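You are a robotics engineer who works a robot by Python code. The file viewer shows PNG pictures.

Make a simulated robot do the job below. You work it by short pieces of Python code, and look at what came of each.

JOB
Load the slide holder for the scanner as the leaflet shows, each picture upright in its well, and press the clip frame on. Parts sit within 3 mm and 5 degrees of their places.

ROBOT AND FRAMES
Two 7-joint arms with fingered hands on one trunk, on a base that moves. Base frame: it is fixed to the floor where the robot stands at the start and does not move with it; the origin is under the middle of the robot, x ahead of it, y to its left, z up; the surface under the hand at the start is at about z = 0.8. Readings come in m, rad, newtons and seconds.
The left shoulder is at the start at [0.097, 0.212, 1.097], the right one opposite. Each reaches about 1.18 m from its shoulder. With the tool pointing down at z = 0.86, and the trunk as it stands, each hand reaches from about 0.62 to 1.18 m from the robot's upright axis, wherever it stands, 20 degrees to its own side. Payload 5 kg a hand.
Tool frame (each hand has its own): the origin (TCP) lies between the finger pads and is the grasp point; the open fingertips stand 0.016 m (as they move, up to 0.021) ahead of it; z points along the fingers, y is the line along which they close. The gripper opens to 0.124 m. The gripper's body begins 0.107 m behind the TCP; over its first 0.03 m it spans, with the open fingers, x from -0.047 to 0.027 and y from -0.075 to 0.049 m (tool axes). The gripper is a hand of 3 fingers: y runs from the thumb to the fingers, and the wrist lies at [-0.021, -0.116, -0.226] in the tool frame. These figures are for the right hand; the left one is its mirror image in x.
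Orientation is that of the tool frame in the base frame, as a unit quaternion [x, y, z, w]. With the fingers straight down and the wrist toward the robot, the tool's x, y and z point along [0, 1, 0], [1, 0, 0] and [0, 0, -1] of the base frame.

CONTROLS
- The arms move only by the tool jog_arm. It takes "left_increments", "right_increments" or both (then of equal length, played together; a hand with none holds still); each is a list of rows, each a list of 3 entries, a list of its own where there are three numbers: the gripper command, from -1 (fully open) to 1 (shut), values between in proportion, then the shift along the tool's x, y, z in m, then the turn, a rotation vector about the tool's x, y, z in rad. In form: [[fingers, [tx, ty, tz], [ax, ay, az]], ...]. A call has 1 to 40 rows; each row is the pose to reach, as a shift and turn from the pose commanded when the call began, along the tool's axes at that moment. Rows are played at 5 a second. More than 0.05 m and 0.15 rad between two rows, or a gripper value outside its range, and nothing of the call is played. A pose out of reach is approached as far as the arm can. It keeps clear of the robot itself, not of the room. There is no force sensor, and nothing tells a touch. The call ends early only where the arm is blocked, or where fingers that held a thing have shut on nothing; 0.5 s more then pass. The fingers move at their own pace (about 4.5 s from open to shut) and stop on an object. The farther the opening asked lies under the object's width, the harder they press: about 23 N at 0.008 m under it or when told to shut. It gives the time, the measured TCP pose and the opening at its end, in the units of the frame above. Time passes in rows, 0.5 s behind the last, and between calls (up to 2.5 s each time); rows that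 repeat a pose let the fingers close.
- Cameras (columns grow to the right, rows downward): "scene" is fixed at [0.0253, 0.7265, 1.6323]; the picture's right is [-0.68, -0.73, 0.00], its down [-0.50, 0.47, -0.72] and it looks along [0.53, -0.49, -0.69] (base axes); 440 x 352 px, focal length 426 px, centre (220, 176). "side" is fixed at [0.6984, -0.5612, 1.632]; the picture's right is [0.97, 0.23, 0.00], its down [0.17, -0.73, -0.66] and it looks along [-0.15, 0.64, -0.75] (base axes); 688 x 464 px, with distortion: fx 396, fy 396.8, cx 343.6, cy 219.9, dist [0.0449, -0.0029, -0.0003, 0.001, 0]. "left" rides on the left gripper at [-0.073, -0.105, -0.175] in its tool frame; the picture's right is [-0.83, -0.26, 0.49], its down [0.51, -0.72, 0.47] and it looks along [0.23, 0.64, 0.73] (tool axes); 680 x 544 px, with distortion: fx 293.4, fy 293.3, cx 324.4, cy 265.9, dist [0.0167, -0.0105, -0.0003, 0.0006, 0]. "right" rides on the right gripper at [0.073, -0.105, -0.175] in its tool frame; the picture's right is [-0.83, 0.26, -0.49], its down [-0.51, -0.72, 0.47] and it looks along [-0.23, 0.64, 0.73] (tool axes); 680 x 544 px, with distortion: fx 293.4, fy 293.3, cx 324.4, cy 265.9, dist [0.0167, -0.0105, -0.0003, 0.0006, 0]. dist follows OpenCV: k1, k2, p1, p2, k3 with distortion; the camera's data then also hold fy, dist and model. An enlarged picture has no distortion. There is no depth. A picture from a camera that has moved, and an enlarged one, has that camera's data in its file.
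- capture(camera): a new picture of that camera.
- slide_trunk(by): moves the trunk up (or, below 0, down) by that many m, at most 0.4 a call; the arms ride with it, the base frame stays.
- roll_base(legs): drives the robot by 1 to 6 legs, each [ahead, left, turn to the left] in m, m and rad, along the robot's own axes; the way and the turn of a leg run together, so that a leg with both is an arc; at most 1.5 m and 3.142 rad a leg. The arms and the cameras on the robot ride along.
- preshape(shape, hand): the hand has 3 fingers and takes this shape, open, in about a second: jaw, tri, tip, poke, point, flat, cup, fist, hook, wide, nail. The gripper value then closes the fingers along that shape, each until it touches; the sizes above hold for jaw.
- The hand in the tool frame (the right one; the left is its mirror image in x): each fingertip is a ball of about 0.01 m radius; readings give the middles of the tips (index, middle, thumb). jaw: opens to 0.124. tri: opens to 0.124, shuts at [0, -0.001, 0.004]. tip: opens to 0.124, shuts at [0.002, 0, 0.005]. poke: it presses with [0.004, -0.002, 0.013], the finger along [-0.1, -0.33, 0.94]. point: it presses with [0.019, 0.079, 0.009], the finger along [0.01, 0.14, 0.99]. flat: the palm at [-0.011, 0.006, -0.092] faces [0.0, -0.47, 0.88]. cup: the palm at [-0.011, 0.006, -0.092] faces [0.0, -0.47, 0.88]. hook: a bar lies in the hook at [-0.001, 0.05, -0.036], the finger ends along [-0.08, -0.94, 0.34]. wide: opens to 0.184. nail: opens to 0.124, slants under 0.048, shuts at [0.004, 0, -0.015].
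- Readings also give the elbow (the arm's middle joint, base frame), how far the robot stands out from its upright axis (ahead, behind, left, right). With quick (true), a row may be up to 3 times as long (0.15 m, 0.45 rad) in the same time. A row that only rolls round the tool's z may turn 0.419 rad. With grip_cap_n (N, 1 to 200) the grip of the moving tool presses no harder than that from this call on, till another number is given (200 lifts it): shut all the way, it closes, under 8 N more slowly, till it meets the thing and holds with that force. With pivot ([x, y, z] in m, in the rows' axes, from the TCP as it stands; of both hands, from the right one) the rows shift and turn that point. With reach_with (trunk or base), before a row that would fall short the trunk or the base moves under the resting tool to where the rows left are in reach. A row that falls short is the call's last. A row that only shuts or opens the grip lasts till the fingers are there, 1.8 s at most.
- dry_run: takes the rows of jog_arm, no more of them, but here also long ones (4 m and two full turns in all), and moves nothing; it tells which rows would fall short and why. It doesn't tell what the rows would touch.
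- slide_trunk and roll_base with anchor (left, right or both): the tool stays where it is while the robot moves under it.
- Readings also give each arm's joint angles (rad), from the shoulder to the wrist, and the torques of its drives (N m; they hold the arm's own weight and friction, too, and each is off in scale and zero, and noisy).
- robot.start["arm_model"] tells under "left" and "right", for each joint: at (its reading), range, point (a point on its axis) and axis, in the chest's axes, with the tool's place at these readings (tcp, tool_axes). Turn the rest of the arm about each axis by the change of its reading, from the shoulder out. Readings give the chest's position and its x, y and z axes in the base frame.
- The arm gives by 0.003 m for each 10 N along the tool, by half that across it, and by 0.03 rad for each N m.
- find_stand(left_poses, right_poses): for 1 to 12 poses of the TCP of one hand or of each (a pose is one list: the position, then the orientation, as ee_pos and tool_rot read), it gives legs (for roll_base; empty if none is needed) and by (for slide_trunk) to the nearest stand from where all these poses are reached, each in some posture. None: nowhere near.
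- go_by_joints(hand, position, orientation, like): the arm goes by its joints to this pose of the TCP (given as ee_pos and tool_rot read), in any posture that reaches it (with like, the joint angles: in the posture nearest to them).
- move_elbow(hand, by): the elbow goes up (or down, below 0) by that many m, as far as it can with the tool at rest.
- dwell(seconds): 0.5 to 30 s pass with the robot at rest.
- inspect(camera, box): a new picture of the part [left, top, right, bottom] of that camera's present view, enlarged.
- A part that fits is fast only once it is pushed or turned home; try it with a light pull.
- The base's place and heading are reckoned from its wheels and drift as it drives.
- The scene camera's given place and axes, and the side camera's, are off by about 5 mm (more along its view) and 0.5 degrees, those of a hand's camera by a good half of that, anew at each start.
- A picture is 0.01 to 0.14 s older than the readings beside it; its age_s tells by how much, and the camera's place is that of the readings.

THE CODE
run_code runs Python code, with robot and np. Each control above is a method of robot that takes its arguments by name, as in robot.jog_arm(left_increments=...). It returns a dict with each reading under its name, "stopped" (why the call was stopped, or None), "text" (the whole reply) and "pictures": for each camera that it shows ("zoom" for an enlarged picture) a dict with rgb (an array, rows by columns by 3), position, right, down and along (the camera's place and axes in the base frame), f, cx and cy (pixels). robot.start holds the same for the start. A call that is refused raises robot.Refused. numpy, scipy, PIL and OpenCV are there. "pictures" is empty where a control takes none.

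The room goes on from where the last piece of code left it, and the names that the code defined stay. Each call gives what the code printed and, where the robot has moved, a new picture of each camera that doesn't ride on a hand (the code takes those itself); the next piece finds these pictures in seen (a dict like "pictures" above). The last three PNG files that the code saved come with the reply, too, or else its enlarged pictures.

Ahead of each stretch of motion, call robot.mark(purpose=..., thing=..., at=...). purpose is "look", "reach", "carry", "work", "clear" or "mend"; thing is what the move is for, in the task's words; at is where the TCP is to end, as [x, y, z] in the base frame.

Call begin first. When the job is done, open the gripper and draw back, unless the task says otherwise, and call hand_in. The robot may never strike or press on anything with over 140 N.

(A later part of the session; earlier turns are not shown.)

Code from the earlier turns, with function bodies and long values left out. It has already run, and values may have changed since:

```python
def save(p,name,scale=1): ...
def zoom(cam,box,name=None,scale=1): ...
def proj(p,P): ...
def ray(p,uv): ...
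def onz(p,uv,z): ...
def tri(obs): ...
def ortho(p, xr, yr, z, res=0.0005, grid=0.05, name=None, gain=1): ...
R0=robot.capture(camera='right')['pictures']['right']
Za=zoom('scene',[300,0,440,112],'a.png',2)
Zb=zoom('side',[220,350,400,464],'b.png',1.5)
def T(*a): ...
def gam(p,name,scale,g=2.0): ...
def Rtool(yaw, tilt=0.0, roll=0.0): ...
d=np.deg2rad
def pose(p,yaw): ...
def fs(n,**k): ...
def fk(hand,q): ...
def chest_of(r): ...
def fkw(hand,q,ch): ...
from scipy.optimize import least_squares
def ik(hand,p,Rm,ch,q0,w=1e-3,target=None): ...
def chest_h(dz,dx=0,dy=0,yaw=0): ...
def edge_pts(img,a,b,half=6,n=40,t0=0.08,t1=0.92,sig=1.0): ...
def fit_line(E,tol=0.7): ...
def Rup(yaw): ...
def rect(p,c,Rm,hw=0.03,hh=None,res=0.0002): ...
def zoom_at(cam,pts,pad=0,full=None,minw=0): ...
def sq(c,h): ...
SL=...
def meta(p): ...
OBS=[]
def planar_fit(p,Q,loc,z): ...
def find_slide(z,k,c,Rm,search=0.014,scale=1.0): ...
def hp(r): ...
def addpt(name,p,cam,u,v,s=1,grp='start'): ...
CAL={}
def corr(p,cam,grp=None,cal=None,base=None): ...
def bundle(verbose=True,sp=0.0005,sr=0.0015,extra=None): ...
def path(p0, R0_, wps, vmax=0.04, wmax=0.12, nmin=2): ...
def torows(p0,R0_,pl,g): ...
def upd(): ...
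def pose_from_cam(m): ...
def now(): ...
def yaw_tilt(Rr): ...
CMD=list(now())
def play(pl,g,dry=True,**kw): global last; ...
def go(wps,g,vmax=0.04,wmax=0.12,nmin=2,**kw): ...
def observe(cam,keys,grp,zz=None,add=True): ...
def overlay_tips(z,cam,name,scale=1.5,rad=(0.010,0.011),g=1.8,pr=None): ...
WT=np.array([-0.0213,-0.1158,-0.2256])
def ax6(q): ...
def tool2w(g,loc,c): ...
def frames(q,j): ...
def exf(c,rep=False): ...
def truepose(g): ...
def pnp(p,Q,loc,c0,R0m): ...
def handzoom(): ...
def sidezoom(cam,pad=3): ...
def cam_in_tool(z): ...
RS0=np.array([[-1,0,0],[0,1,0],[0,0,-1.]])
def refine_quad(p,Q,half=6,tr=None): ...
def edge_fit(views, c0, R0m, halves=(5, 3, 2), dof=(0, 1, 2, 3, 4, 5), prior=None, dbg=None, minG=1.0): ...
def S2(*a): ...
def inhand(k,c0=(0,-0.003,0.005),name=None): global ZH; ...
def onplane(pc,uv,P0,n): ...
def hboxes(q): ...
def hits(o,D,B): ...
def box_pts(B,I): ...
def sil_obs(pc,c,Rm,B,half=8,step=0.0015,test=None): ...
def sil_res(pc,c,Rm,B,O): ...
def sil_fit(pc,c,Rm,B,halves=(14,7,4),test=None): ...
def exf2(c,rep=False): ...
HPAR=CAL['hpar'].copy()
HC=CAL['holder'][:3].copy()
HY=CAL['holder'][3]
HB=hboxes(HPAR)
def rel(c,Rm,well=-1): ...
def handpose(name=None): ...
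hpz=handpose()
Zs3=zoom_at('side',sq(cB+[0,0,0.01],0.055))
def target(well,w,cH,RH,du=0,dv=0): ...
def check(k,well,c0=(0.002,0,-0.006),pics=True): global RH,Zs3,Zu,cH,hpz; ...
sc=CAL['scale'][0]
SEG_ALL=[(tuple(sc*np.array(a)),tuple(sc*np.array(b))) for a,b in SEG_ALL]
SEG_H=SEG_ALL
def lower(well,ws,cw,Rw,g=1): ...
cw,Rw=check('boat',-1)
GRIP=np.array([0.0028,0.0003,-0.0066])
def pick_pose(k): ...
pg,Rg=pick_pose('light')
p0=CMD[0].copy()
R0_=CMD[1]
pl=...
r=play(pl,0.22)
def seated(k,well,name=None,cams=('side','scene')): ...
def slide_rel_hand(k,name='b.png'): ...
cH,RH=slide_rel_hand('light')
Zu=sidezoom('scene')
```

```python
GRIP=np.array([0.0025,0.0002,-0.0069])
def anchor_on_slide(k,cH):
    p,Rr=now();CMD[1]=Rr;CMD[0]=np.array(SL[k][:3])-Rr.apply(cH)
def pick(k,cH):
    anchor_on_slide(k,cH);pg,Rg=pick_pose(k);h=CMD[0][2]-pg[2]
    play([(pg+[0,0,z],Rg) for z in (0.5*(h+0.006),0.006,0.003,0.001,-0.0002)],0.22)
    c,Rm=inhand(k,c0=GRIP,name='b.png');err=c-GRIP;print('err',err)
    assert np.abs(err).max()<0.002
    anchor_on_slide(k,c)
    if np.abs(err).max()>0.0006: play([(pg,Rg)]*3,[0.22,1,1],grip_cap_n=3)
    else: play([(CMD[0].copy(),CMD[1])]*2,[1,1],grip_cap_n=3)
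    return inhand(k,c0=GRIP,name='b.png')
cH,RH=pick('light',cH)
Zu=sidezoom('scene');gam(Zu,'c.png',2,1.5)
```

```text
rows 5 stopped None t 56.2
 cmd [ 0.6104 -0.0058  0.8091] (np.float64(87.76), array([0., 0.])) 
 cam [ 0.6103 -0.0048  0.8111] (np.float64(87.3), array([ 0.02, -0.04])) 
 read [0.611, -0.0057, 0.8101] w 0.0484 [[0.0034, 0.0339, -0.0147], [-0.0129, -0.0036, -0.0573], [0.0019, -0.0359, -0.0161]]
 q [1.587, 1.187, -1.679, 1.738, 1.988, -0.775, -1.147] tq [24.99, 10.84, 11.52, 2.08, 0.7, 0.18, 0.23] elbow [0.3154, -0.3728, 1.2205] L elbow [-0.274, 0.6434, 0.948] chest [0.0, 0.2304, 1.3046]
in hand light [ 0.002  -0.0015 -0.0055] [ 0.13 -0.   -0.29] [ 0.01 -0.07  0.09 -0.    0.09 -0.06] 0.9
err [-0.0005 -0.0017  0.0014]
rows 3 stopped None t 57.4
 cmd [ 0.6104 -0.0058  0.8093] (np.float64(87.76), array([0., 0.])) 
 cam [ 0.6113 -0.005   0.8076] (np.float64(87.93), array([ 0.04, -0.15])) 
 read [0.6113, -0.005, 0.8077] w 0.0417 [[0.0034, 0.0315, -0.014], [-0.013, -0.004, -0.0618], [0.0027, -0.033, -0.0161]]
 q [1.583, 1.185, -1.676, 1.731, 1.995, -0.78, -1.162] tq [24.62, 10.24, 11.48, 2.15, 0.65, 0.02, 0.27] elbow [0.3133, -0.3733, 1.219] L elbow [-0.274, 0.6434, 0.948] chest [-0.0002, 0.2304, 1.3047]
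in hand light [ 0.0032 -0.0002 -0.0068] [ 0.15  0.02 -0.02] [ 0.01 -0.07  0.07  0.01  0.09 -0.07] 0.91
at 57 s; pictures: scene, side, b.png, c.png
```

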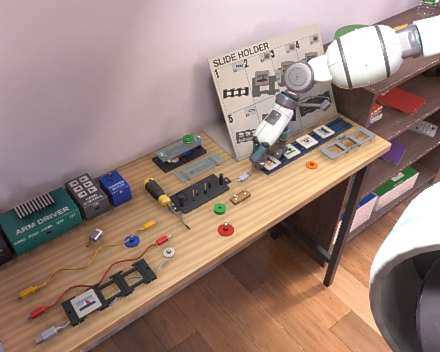

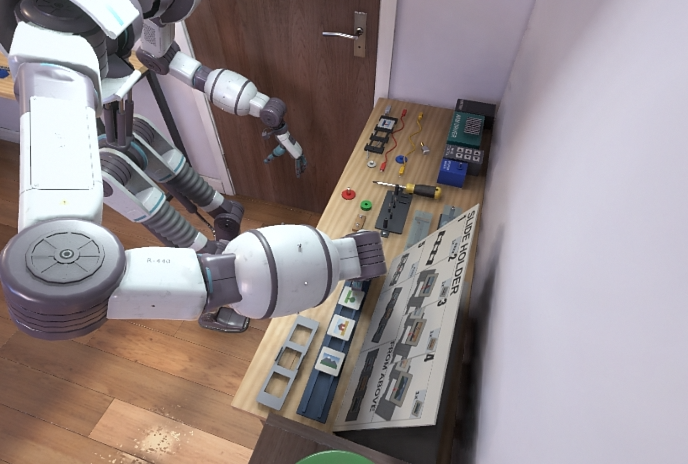

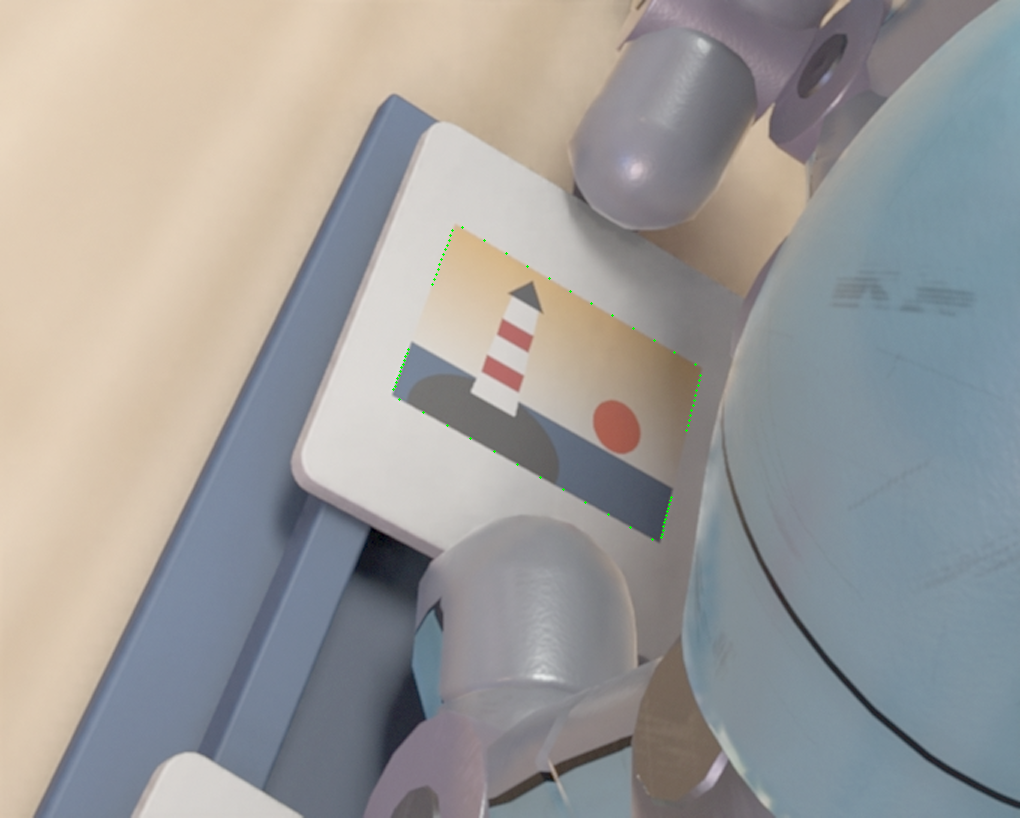

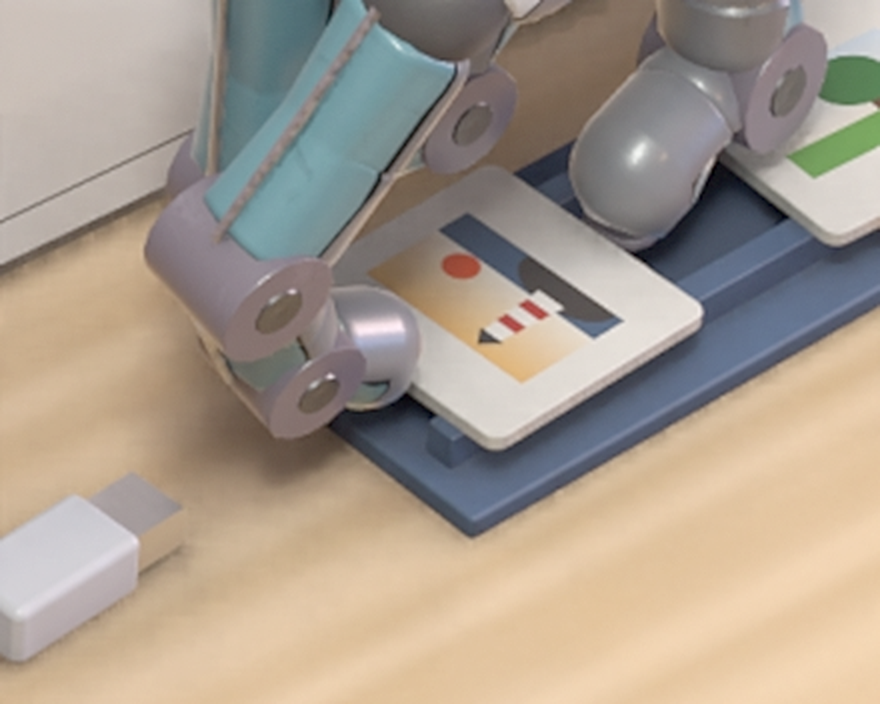

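```python
def carry(k,well,via):
    global cH,RH
    pt,Rt=target(well,0.013,cH,RS0)
    robot.mark(purpose='carry',thing={'light':'lighthouse slide','mount':'mountain slide'}[k],at=[float(x) for x in pt-[0,0,0.0125]])
    p0,R0_=CMD[0].copy(),CMD[1]
    play([(p0+[0,0,z],R0_) for z in (0.003,0.008,0.014)],1)
    c,Rm=inhand(k,c0=GRIP);assert np.abs(c-cH).max()<0.001;cH,RH=c,Rm
    go([(p0+[-0.004,0.025,0.05],R0_)]+via+[(pt+[0,-0.035,0.035],Rt),(pt,Rt)],1,vmax=0.035)
carry('light',0,[((0.57,0.27,0.88),Rtool(d(40)))])
cw,Rw=check('light',0)
```

```text
rows 3 stopped None t 58.4
 cmd [ 0.6104 -0.0058  0.8233] (np.float64(87.76), array([0., 0.])) 
 cam [ 0.6115 -0.0058  0.8243] (np.float64(88.0), array([ 0.1 , -0.05])) 
 read [0.6136, -0.0056, 0.8222] w 0.0417 [[0.0034, 0.0315, -0.014], [-0.0136, -0.0047, -0.0634], [0.0027, -0.033, -0.0161]]
 q [1.618, 1.194, -1.696, 1.745, 2.0, -0.791, -1.15] tq [25.55, 9.84, 12.28, 1.61, 0.75, 0.03, 0.31] elbow [0.3129, -0.3724, 1.2271] L elbow [-0.2721, 0.6405, 0.9454] chest [-0.0004, 0.2306, 1.3053]
in hand light [ 0.0032 -0.0002 -0.0066] [ 0.35 -0.98  0.07] [ 0.01 -0.07  0.07 -0.    0.07 -0.08] 0.91
rows 20 stopped None t 62.8
 cmd [0.5579 0.5564 0.8166] (np.float64(-6.21), array([0., 0.])) 
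 cam [0.559  0.5556 0.8163] (np.float64(-5.88), array([ 0.3 , -0.28])) 
 read [0.5585, 0.5559, 0.8144] w 0.0417 [[0.0034, 0.0315, -0.014], [-0.0136, -0.0047, -0.0634], [0.0027, -0.033, -0.0161]]
 q [1.443, 0.038, -1.571, 1.569, 0.443, -1.689, 1.759] tq [32.8, -7.62, 10.84, 5.71, -1.15, -0.27, 0.39] elbow [0.4634, 0.1056, 1.0673] L elbow [-0.2727, 0.6428, 0.9485] chest [-0.0001, 0.2306, 1.305]
in hand light [ 0.0033 -0.0001 -0.0065] [ 0.39 -2.17  0.11] [-0.   -0.08  0.09  0.    0.09 -0.08] 0.97
handpose [0.5581 0.5567 0.8162] (np.float64(-5.93), array([ 0.29, -0.25])) corr [-0.84  1.14 -0.16  0.48 -0.22 -0.96] [96, 25] med 0.053
hand cam: slide rel (array([-0.45,  0.32, 12.26]), array([-0.67, -2.43,  0.18]))
3 cams: slide rel (array([-0.49,  0.23, 12.39]), array([-0.73, -2.34,  0.22])) [-0.02 -0.06  0.2   0.04  0.02 -0.04  0.1  -1.66 -1.72 -0.07  0.26 -0.27  0.53 -1.31  0.38 -0.67  0.89  0.68]
at 63 s; pictures: scene, side, b.png, a.png, c.png
```

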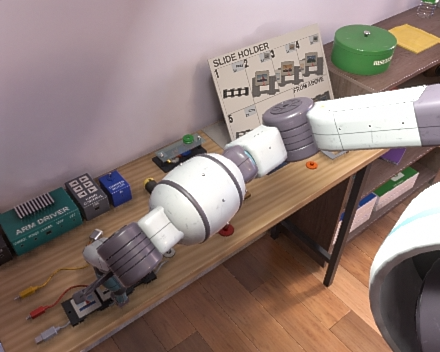

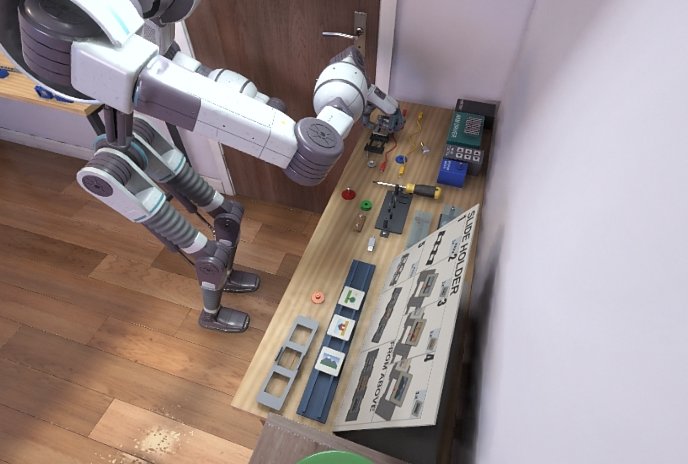

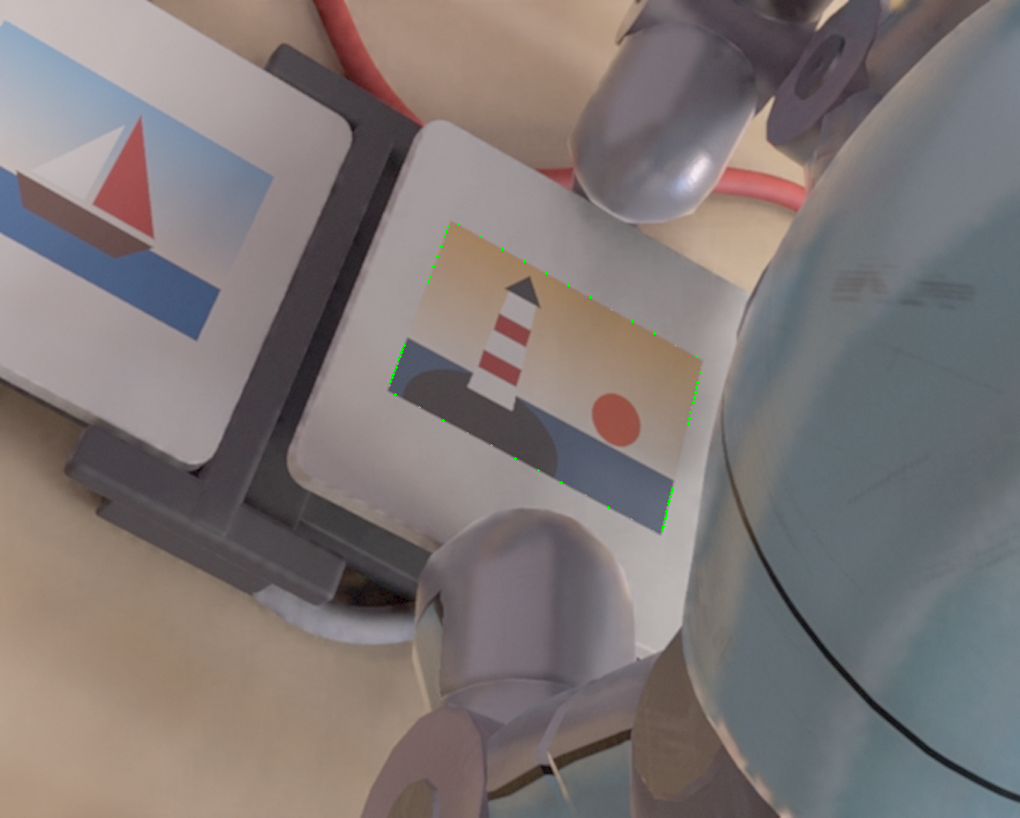

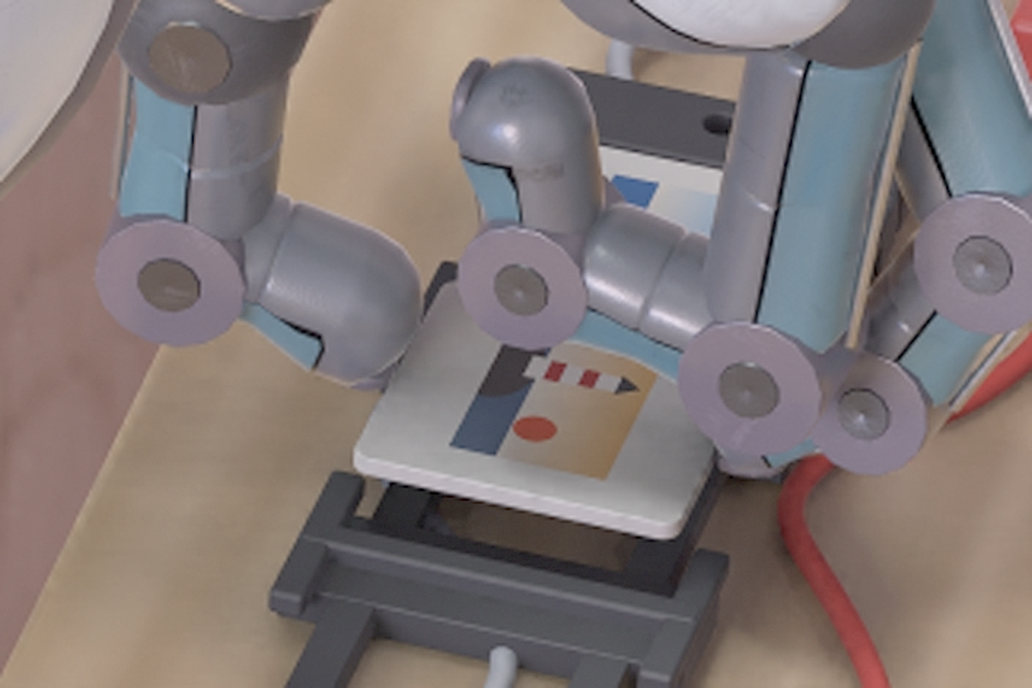

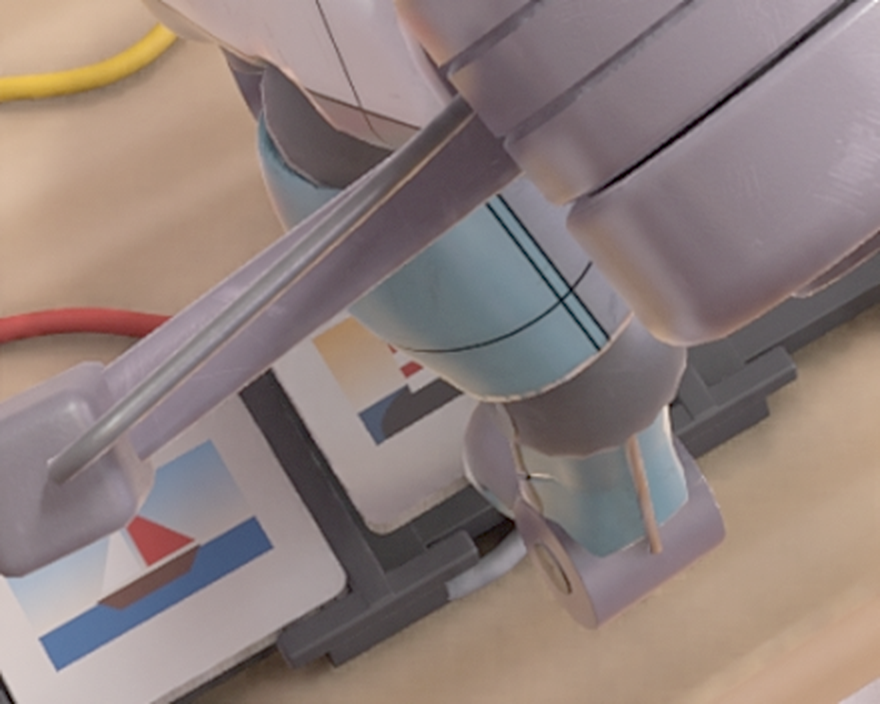

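```python
r=lower(0,(0.010,0.0072,0.005,0.004),cw,Rw)
cw,Rw=check('light',0)
e,a=rel(cw,Rw,0)
if np.abs(e[:2]).max()<0.6 and np.abs(a).max()<0.8:
    r=lower(0,(0.0038,0.0028,0.0015,0.0003),cw,Rw)
    cw,Rw=check('light',0)
```

```text
rows 4 stopped None t 63.9
 cmd [0.558  0.5565 0.8076] (np.float64(-6.15), array([-0.45,  2.09])) 
 cam [0.5571 0.5558 0.8058] (np.float64(-5.84), array([-0.75,  2.19])) 
 read [0.557, 0.5545, 0.804] w 0.0417 [[0.0034, 0.0315, -0.014], [-0.0136, -0.0047, -0.0634], [0.0028, -0.032, -0.0161]]
 q [1.428, 0.054, -1.588, 1.587, 0.407, -1.653, 1.798] tq [33.36, -7.88, 11.04, 6.02, -0.9, -0.32, 0.25] elbow [0.4599, 0.096, 1.06] L elbow [-0.2721, 0.6441, 0.9484] chest [-0.0002, 0.2302, 1.3052]
in hand light [ 0.0033  0.0001 -0.007 ] [ 1.43 -0.17  0.41] [-0.   -0.07  0.08  0.    0.09 -0.09] 0.98
handpose [0.5571 0.5564 0.8051] (np.float64(-5.74), array([-0.79,  2.17])) corr [-0.04  0.64 -0.72 -0.27 -0.7   1.59] [99, 42] med 0.053
hand cam: slide rel (array([ 0.22, -0.59,  1.89]), array([-0.66,  2.  ,  0.1 ]))
3 cams: slide rel (array([-0.11, -1.24,  2.89]), array([-1.15,  2.36,  0.29])) [ 0.01  0.09  0.9   0.02 -0.03  0.26  0.2  -1.44 -1.93  0.01 -0.09  0.68 -0.1   0.23  0.58  0.27  1.13  0.79]
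at 64 s; pictures: scene, side, b.png, a.png, c.png
```

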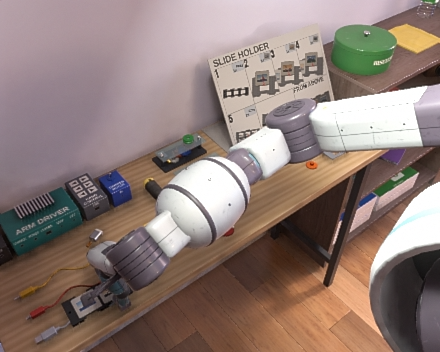

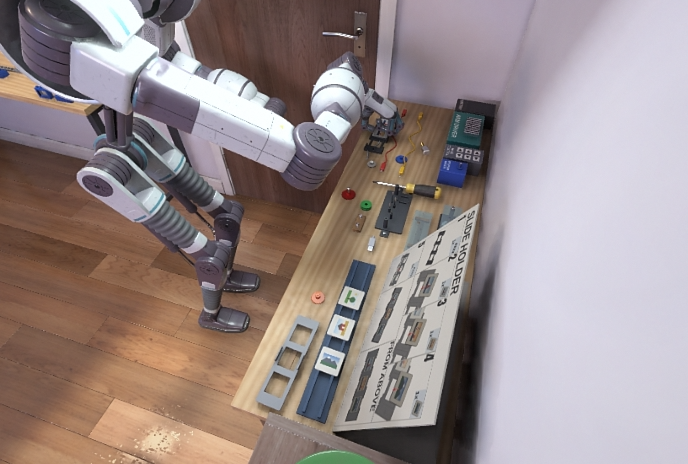

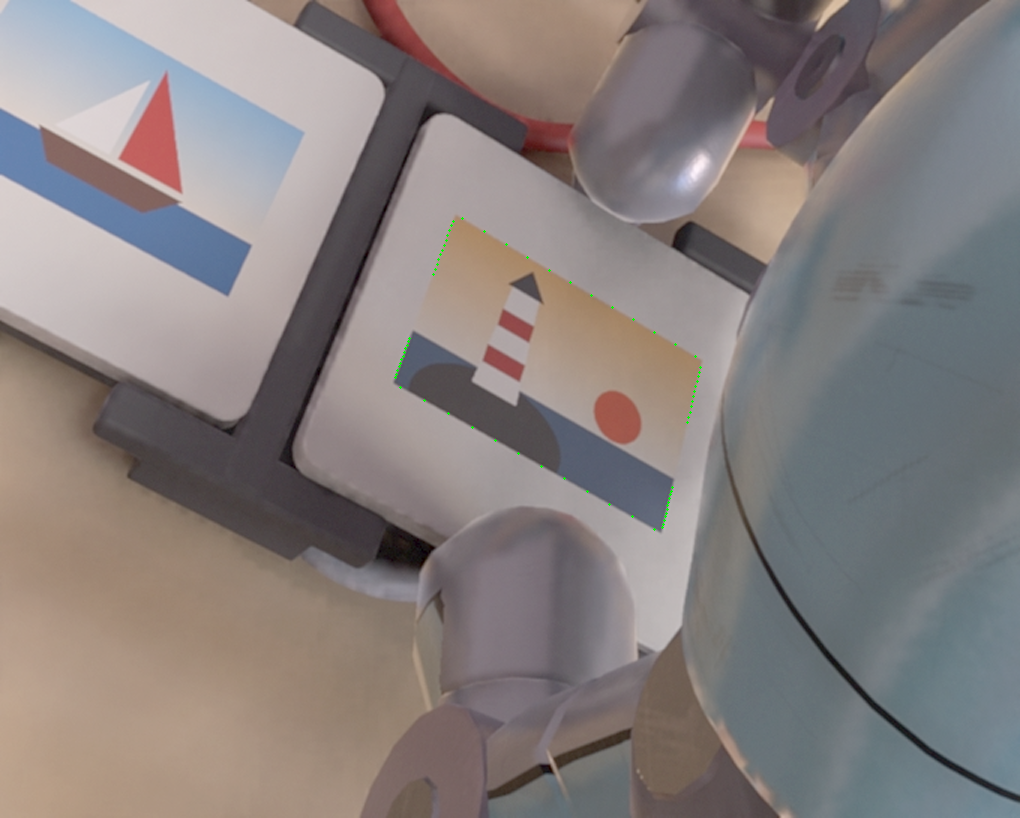

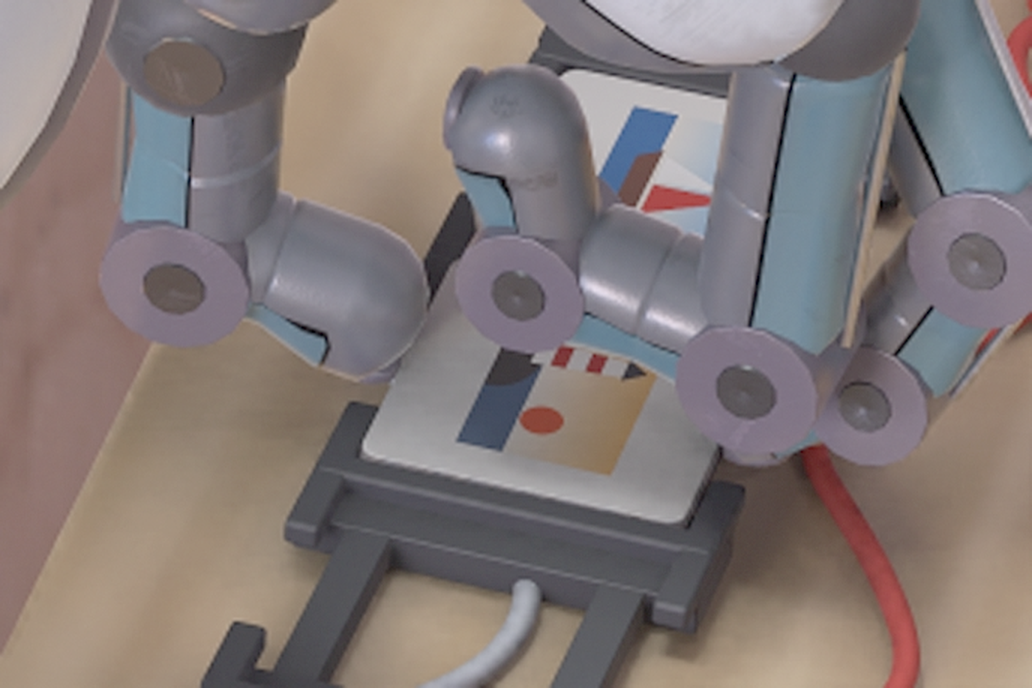

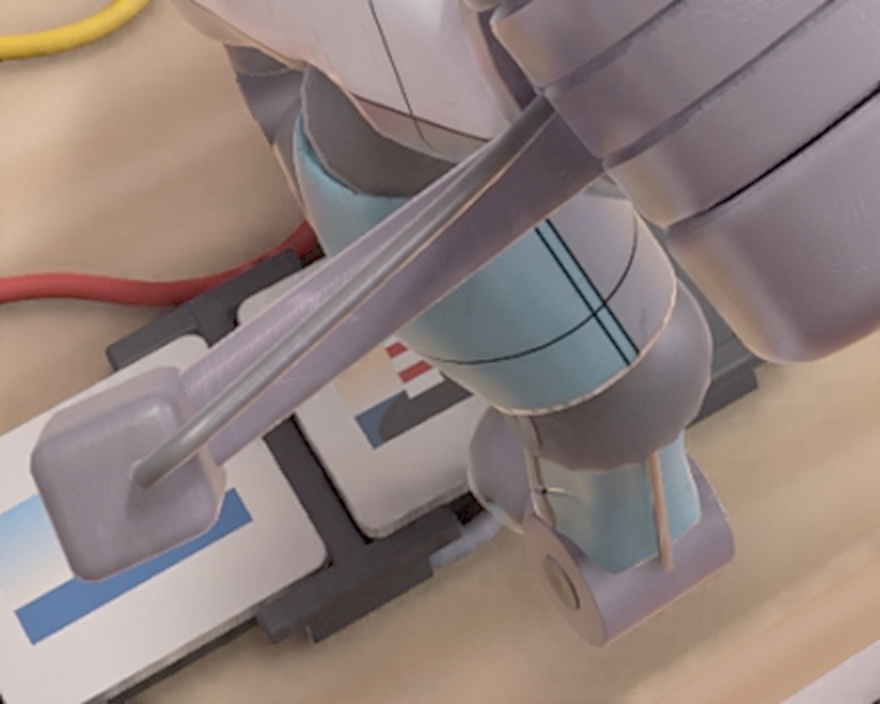

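```python
def holder_shift(zs):
    Os=[sil_obs(corr(z,cam),HC,Rup(HY),HB,5) for z,cam in zs]
    f=lambda x:np.concatenate([sil_res(corr(z,cam),HC+[x[0],x[1],0],Rup(HY+x[2]),HB,O) for (z,cam),O in zip(zs,Os) if len(O)])/0.0002
    s=least_squares(f,np.zeros(3),x_scale=0.001,loss='cauchy');print('holder shift mm,mrad',(s.x*1000).round(2),[len(O) for O in Os]);return s.x
holder_shift([(Zs3,'side'),(Zu,'scene')])
scl=lambda S:[(tuple(sc*np.array(a)),tuple(sc*np.array(b))) for a,b in S]
SEG_SIDE=scl(S2((-6,12,17,12),(18,11,18,3),(18,-6,18,-11.3),(17,-12,-8,-12)))
SEG_SCENE=scl(S2((-6,-12,-17,-12),(-18,-11.3,-18,-6)))
def check(k,well,c0=(0.002,0,-0.006),pics=True):
    global cH,RH,hpz,Zs3,Zu
    cH,RH=inhand(k,c0=c0,name='b.png' if pics else None);hpz=handpose()
    cw=hpz[0]+hpz[1].apply(cH);Rw=hpz[1].as_matrix()@RH;print('hand cam: slide rel',rel(cw,Rw,well))
    Zs3=zoom_at('side',sq(cw,0.05));Zu=zoom_at('scene',sq(cw,0.045))
    zt=cam_in_tool(ZH);zw=dict(zt);zw.update(position=hpz[0]+hpz[1].apply(zt['position']),**{a:hpz[1].apply(zt[a]) for a in ('right','down','along')})
    c2,R2,e=edge_fit([(zw,SEG_H,0.3),(corr(Zs3,'side'),SEG_SIDE,0.5),(corr(Zu,'scene'),SEG_SCENE,0.5)],cw,Rw,halves=(6,4,3,2),dbg=[None,'a.png','c.png']);print('3 cams: slide rel',rel(c2,R2,well),e)
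    return c2,R2
cw,Rw=check('light',0)
```

```text
holder shift mm,mrad [-1.03 -0.08 -3.29] [76, 47]
in hand light [ 0.0033  0.0001 -0.007 ] [ 1.43 -0.19  0.41] [ 0.01 -0.07  0.09 -0.    0.09 -0.09] 0.98
handpose [0.5571 0.5564 0.8051] (np.float64(-5.74), array([-0.79,  2.18])) corr [-0.05  0.64 -0.71 -0.25 -0.78  1.64] [101, 42] med 0.061
hand cam: slide rel (array([ 0.23, -0.58,  1.87]), array([-0.65,  1.99,  0.1 ]))
3 cams: slide rel (array([-0.11, -1.26,  2.9 ]), array([-1.14,  2.38,  0.31])) [ 0.01  0.07  0.89  0.03 -0.03  0.27  0.21 -1.36 -1.75  0.05  1.12]
at 64 s; pictures: b.png, a.png, c.png
```

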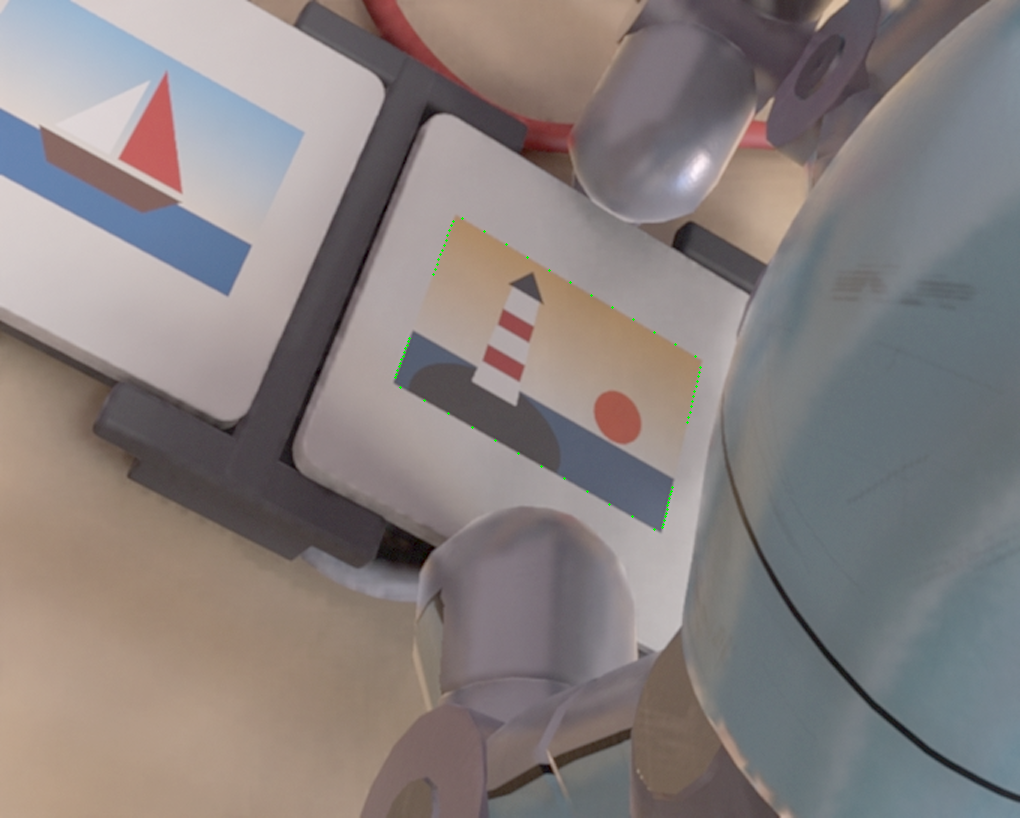

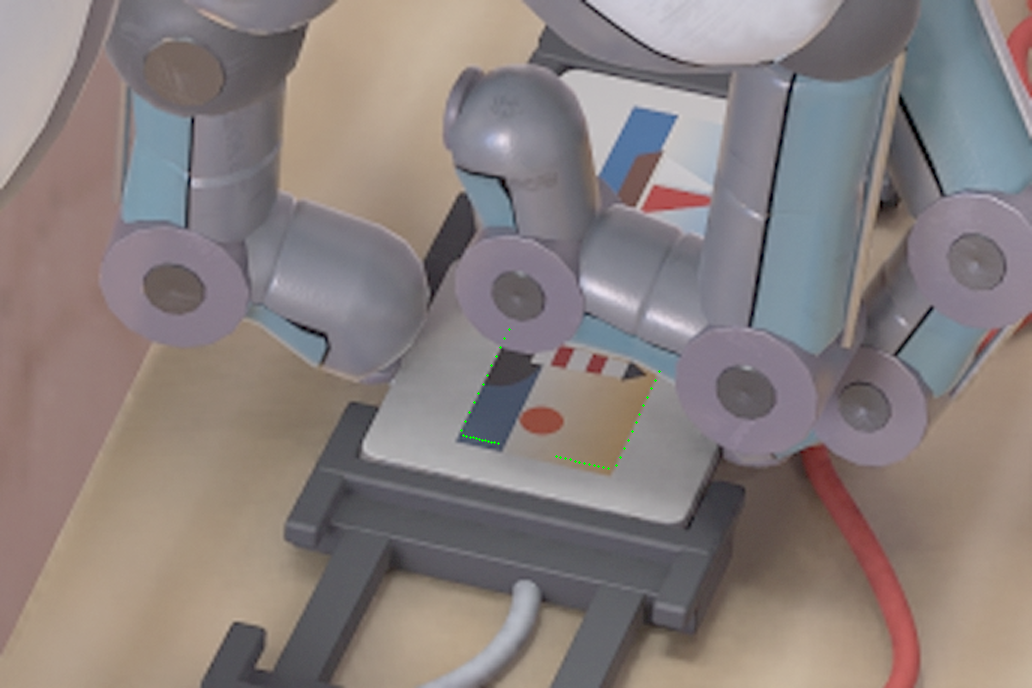

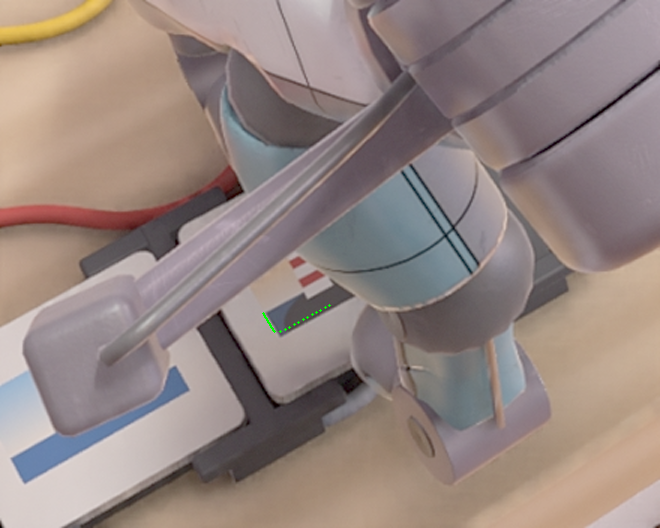

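```python
def upd_holder():
    global HC,HY
    zs=[(zoom_at(cam,sq(HC+Rup(HY)@[u,0,0],0.05)),cam) for cam in ('side','scene') for u in (-0.06,0.06)]
    for i in range(2): x=holder_shift(zs);HC=HC+[x[0],x[1],0];HY=HY+x[2]
    print('holder',HC,np.rad2deg(HY).round(2))
upd_holder();cw,Rw=check('light',0)
def nudge(well,ws,cw,Rw,g=1):
    CMD[0],CMD[1]=hpz;p0,R0_=hpz
    return play([(p0+HC+Rup(HY)@[well*HPAR[6],0,w]-cw,R0_) for w in ws],g)
r=nudge(0,(0.0016,0.001,0.0003),cw,Rw)
upd_holder();cw,Rw=check('light',0)
```

```text
holder shift mm,mrad [-0.99 -0.   -3.6 ] [44, 82, 69, 27]
holder shift mm,mrad [-0.02  0.   -0.28] [43, 161, 67, 30]
holder [0.557  0.5596 0.8104] -6.44
in hand light [ 0.0033  0.0002 -0.007 ] [ 1.42 -0.18  0.41] [ 0.   -0.09  0.07 -0.    0.08 -0.08] 0.98
handpose [0.556  0.5564 0.8051] (np.float64(-5.94), array([-0.78,  2.2 ])) corr [-1.09  0.64 -0.7   0.16 -0.58 -1.74] [103, 43] med 0.071
hand cam: slide rel (array([ 0.24, -0.59,  1.88]), array([-0.66,  2.02,  0.13]))
3 cams: slide rel (array([ 0.27, -0.54,  1.81]), array([-0.64,  2.01,  0.13])) [-0.01 -0.1   0.04  0.    0.03 -0.14 -0.04 -0.08 -0.14 -0.08  0.    0.34]
rows 3 stopped None t 64.6
 cmd [0.5566 0.5566 0.8036] (np.float64(-5.94), array([-0.78,  2.2 ])) 
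 cam [0.557  0.556  0.8038] (np.float64(-5.86), array([-0.74,  2.17])) 
 read [0.5564, 0.5545, 0.8023] w 0.0417 [[0.0034, 0.0315, -0.014], [-0.0136, -0.0047, -0.0634], [0.0028, -0.032, -0.0161]]
 q [1.426, 0.054, -1.588, 1.587, 0.405, -1.651, 1.798] tq [33.04, -7.71, 10.91, 5.88, -0.94, -0.33, 0.32] elbow [0.4599, 0.096, 1.06] L elbow [-0.2721, 0.6441, 0.9484] chest [-0.0003, 0.2304, 1.3052]
holder shift mm,mrad [-0.01  0.03  0.14] [42, 161, 67, 29]
holder shift mm,mrad [ 0. -0.  0.] [42, 160, 70, 30]
holder [0.557  0.5596 0.8104] -6.43
in hand light [ 0.0034  0.0001 -0.0069] [ 1.18 -2.27  0.43] [ 0.02 -0.06  0.09  0.    0.09 -0.08] 0.97
handpose [0.5561 0.5565 0.8042] (np.float64(-5.95), array([-0.8,  2.2])) corr [-0.89  0.53  0.4   0.44 -1.08 -1.46] [99, 43] med 0.057
hand cam: slide rel (array([ 0.09, -0.52,  0.88]), array([-0.39, -0.07,  0.07]))
3 cams: slide rel (array([ 0.14, -0.42,  0.73]), array([-0.34, -0.16,  0.05])) [ 0.01 -0.07 -0.   -0.05  0.11 -0.13 -0.25  1.25  1.38  0.    0.42  0.05]
at 65 s; pictures: scene, side, b.png, a.png, c.png
```

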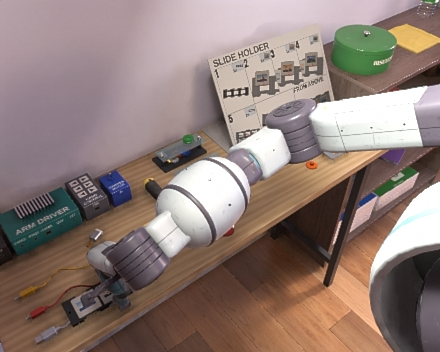

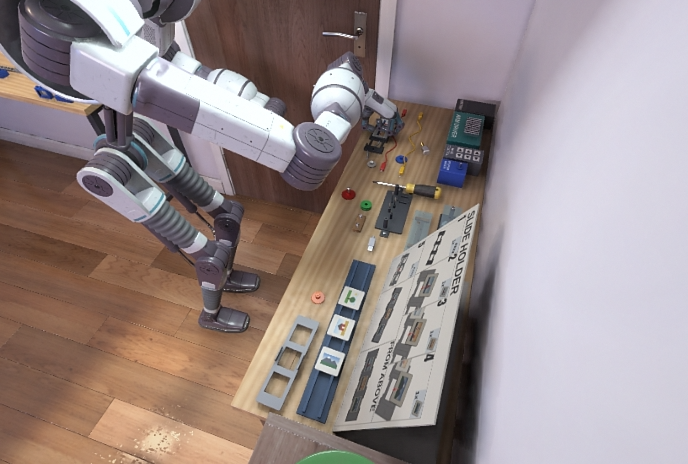

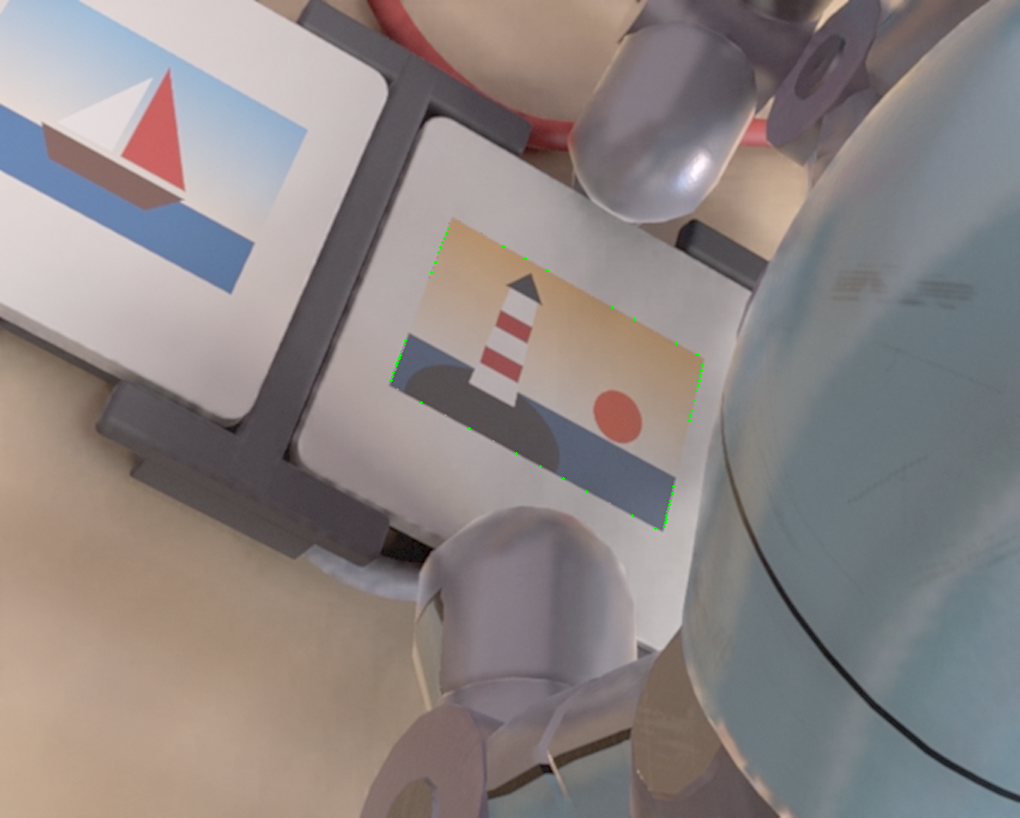

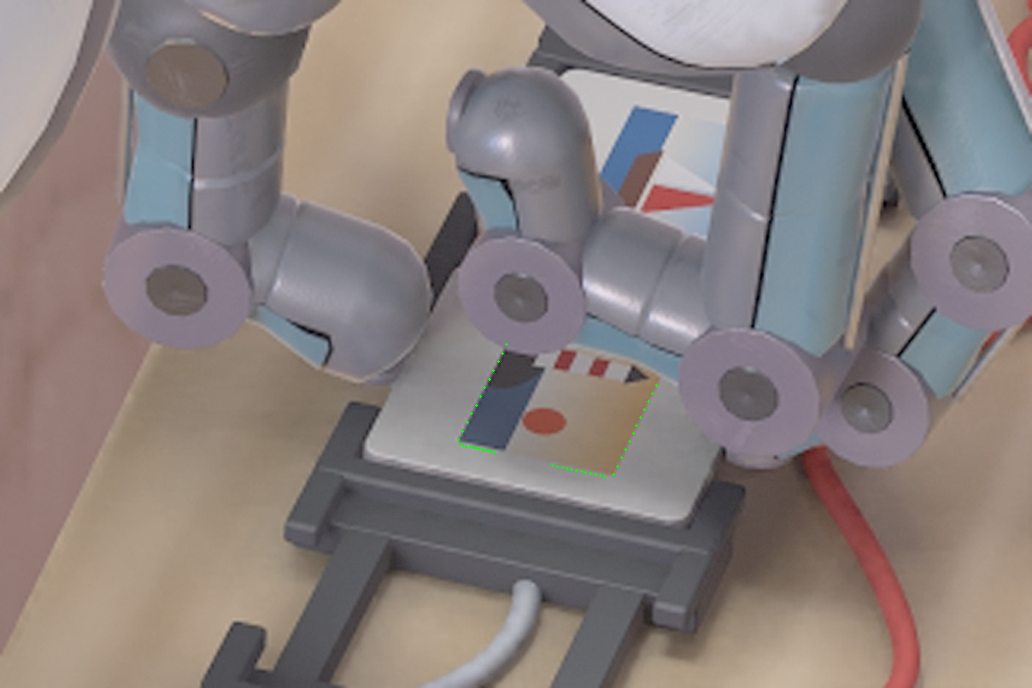

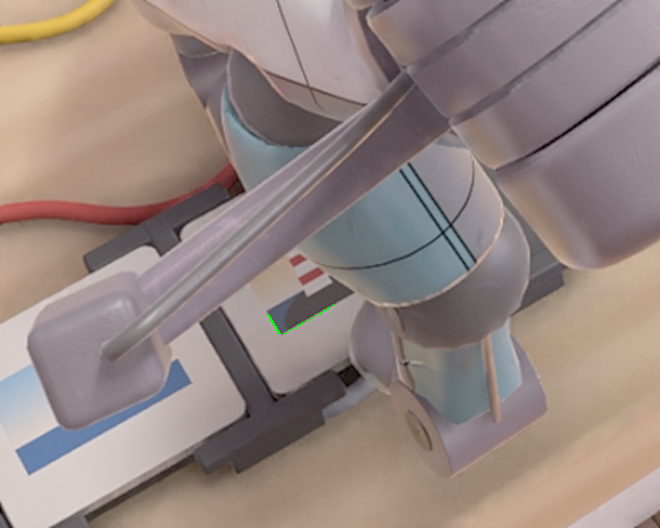

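```python
mup=[o['p'] for o in OBS if o['cam']=='right' and o['grp']=='up'][0];mf=dict(meta(R0));mf.update({k:mup[k] for k in ('position','right','down','along')})
knob,e=tri([(corr(Za,'scene'),(210,102.5)),(corr(mf,'right','up'),(451,381))]);rim=onz(corr(Zb,'side'),(660/1.5,602/1.5),knob[2]-0.012)
pg,Rg=pick_pose('mount');Wm=pg+Rg.apply(WT);print('knob',knob,e,'rim',rim,'wrist',Wm,'gap to wrist centre',np.linalg.norm((Wm-knob)[:2])-np.linalg.norm((rim-knob)[:2]))
assert np.linalg.norm((Wm-knob)[:2])-np.linalg.norm((rim-knob)[:2])>0.075 or Wm[2]-knob[2]>0.07
CMD[0],CMD[1]=hpz
robot.mark(purpose='clear',thing='lighthouse slide',at=[float(x) for x in CMD[0]+[0,0,0.02]])
r=play([(CMD[0].copy(),CMD[1])],0.22)
assert r['right_width']>0.0465
p0=CMD[0].copy();R0_=CMD[1]
robot.mark(purpose='reach',thing='mountain slide',at=[float(x) for x in pg])
pl=[(p0+[0,0,z],R0_) for z in (0.004,0.012)]+path(p0+[0,0,0.012],R0_,[(p0+[0,-0.03,0.06],R0_),((0.56,0.18,0.905),Rtool(d(42))),(pg+[-0.003,0.035,0.058],Rg),(pg+[0,0,0.018],Rg)],vmax=0.04)
r=play(pl,0.22)
upd_holder();seated('boat',-1);seated('light',0,'a.png')
cH,RH=slide_rel_hand('mount')
Zu=sidezoom('scene');gam(Zu,'c.png',2,1.5)
```

```text
knob [ 0.6782 -0.5227  1.0247] [0.0002477261665898422, 0.00024772616658974166] rim [ 0.6568 -0.4312  1.0127] wrist [ 0.603  -0.3591  1.0349] gap to wrist centre 0.08611834288758369
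rows 1 stopped None t 66.0
 cmd [0.5561 0.5565 0.8042] (np.float64(-5.95), array([-0.8,  2.2])) 
 cam [0.557  0.5559 0.8036] (np.float64(-5.86), array([-0.72,  2.16])) 
 read [0.5564, 0.5545, 0.8021] w 0.0485 [[0.003, 0.0343, -0.0148], [-0.0132, -0.005, -0.0568], [0.0028, -0.0356, -0.0167]]
 q [1.426, 0.054, -1.588, 1.587, 0.405, -1.651, 1.798] tq [32.94, -7.77, 10.91, 5.53, -1.08, -0.34, 0.36] elbow [0.4589, 0.0967, 1.0601] L elbow [-0.2721, 0.6441, 0.9484] chest [-0.0003, 0.2304, 1.3052]
rows 26 stopped None t 71.7
 cmd [ 0.5943 -0.2416  0.8273] (np.float64(83.8), array([0., 0.])) 
 cam [ 0.5925 -0.2419  0.8286] (np.float64(83.54), array([-0.21,  0.17])) 
 read [0.5938, -0.2431, 0.8268] w 0.0485 [[0.003, 0.0343, -0.0148], [-0.0132, -0.005, -0.0568], [0.0028, -0.0356, -0.0167]]
 q [1.562, 1.429, -1.669, 1.524, 2.281, -0.979, -1.593] tq [18.76, 15.76, 11.36, -0.13, 0.79, -0.32, 0.32] elbow [0.2138, -0.4271, 1.2593] L elbow [-0.273, 0.6437, 0.9441] chest [-0.0003, 0.2304, 1.3051]
holder shift mm,mrad [0.01 0.01 0.27] [123, 179, 81, 230]
holder shift mm,mrad [ 0.    0.   -0.01] [123, 177, 82, 230]
holder [0.557  0.5596 0.8104] -6.41
boat in well (array([0.51, 0.27, 0.52]), array([-0.16,  0.04,  0.04])) [ 0.03 -0.2  -0.19 -0.1   0.13 -0.   -0.06 -0.05  0.01  0.04 -0.22 -0.35]
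light in well (array([ 0.4 , -0.5 ,  0.52]), array([-0.1 ,  0.03,  0.07])) [-0.03 -0.05 -0.12 -0.04 -0.1  -0.06 -0.03 -0.15 -0.09 -0.01 -0.11 -0.2 ]
in hand mount [0.0001 0.0002 0.0114] [ 0.36 -0.34 -0.21] [ 0.   -0.05  0.14  0.02  0.05 -0.04] 0.87
at 72 s; pictures: scene, side, a.png, b.png, c.png
```

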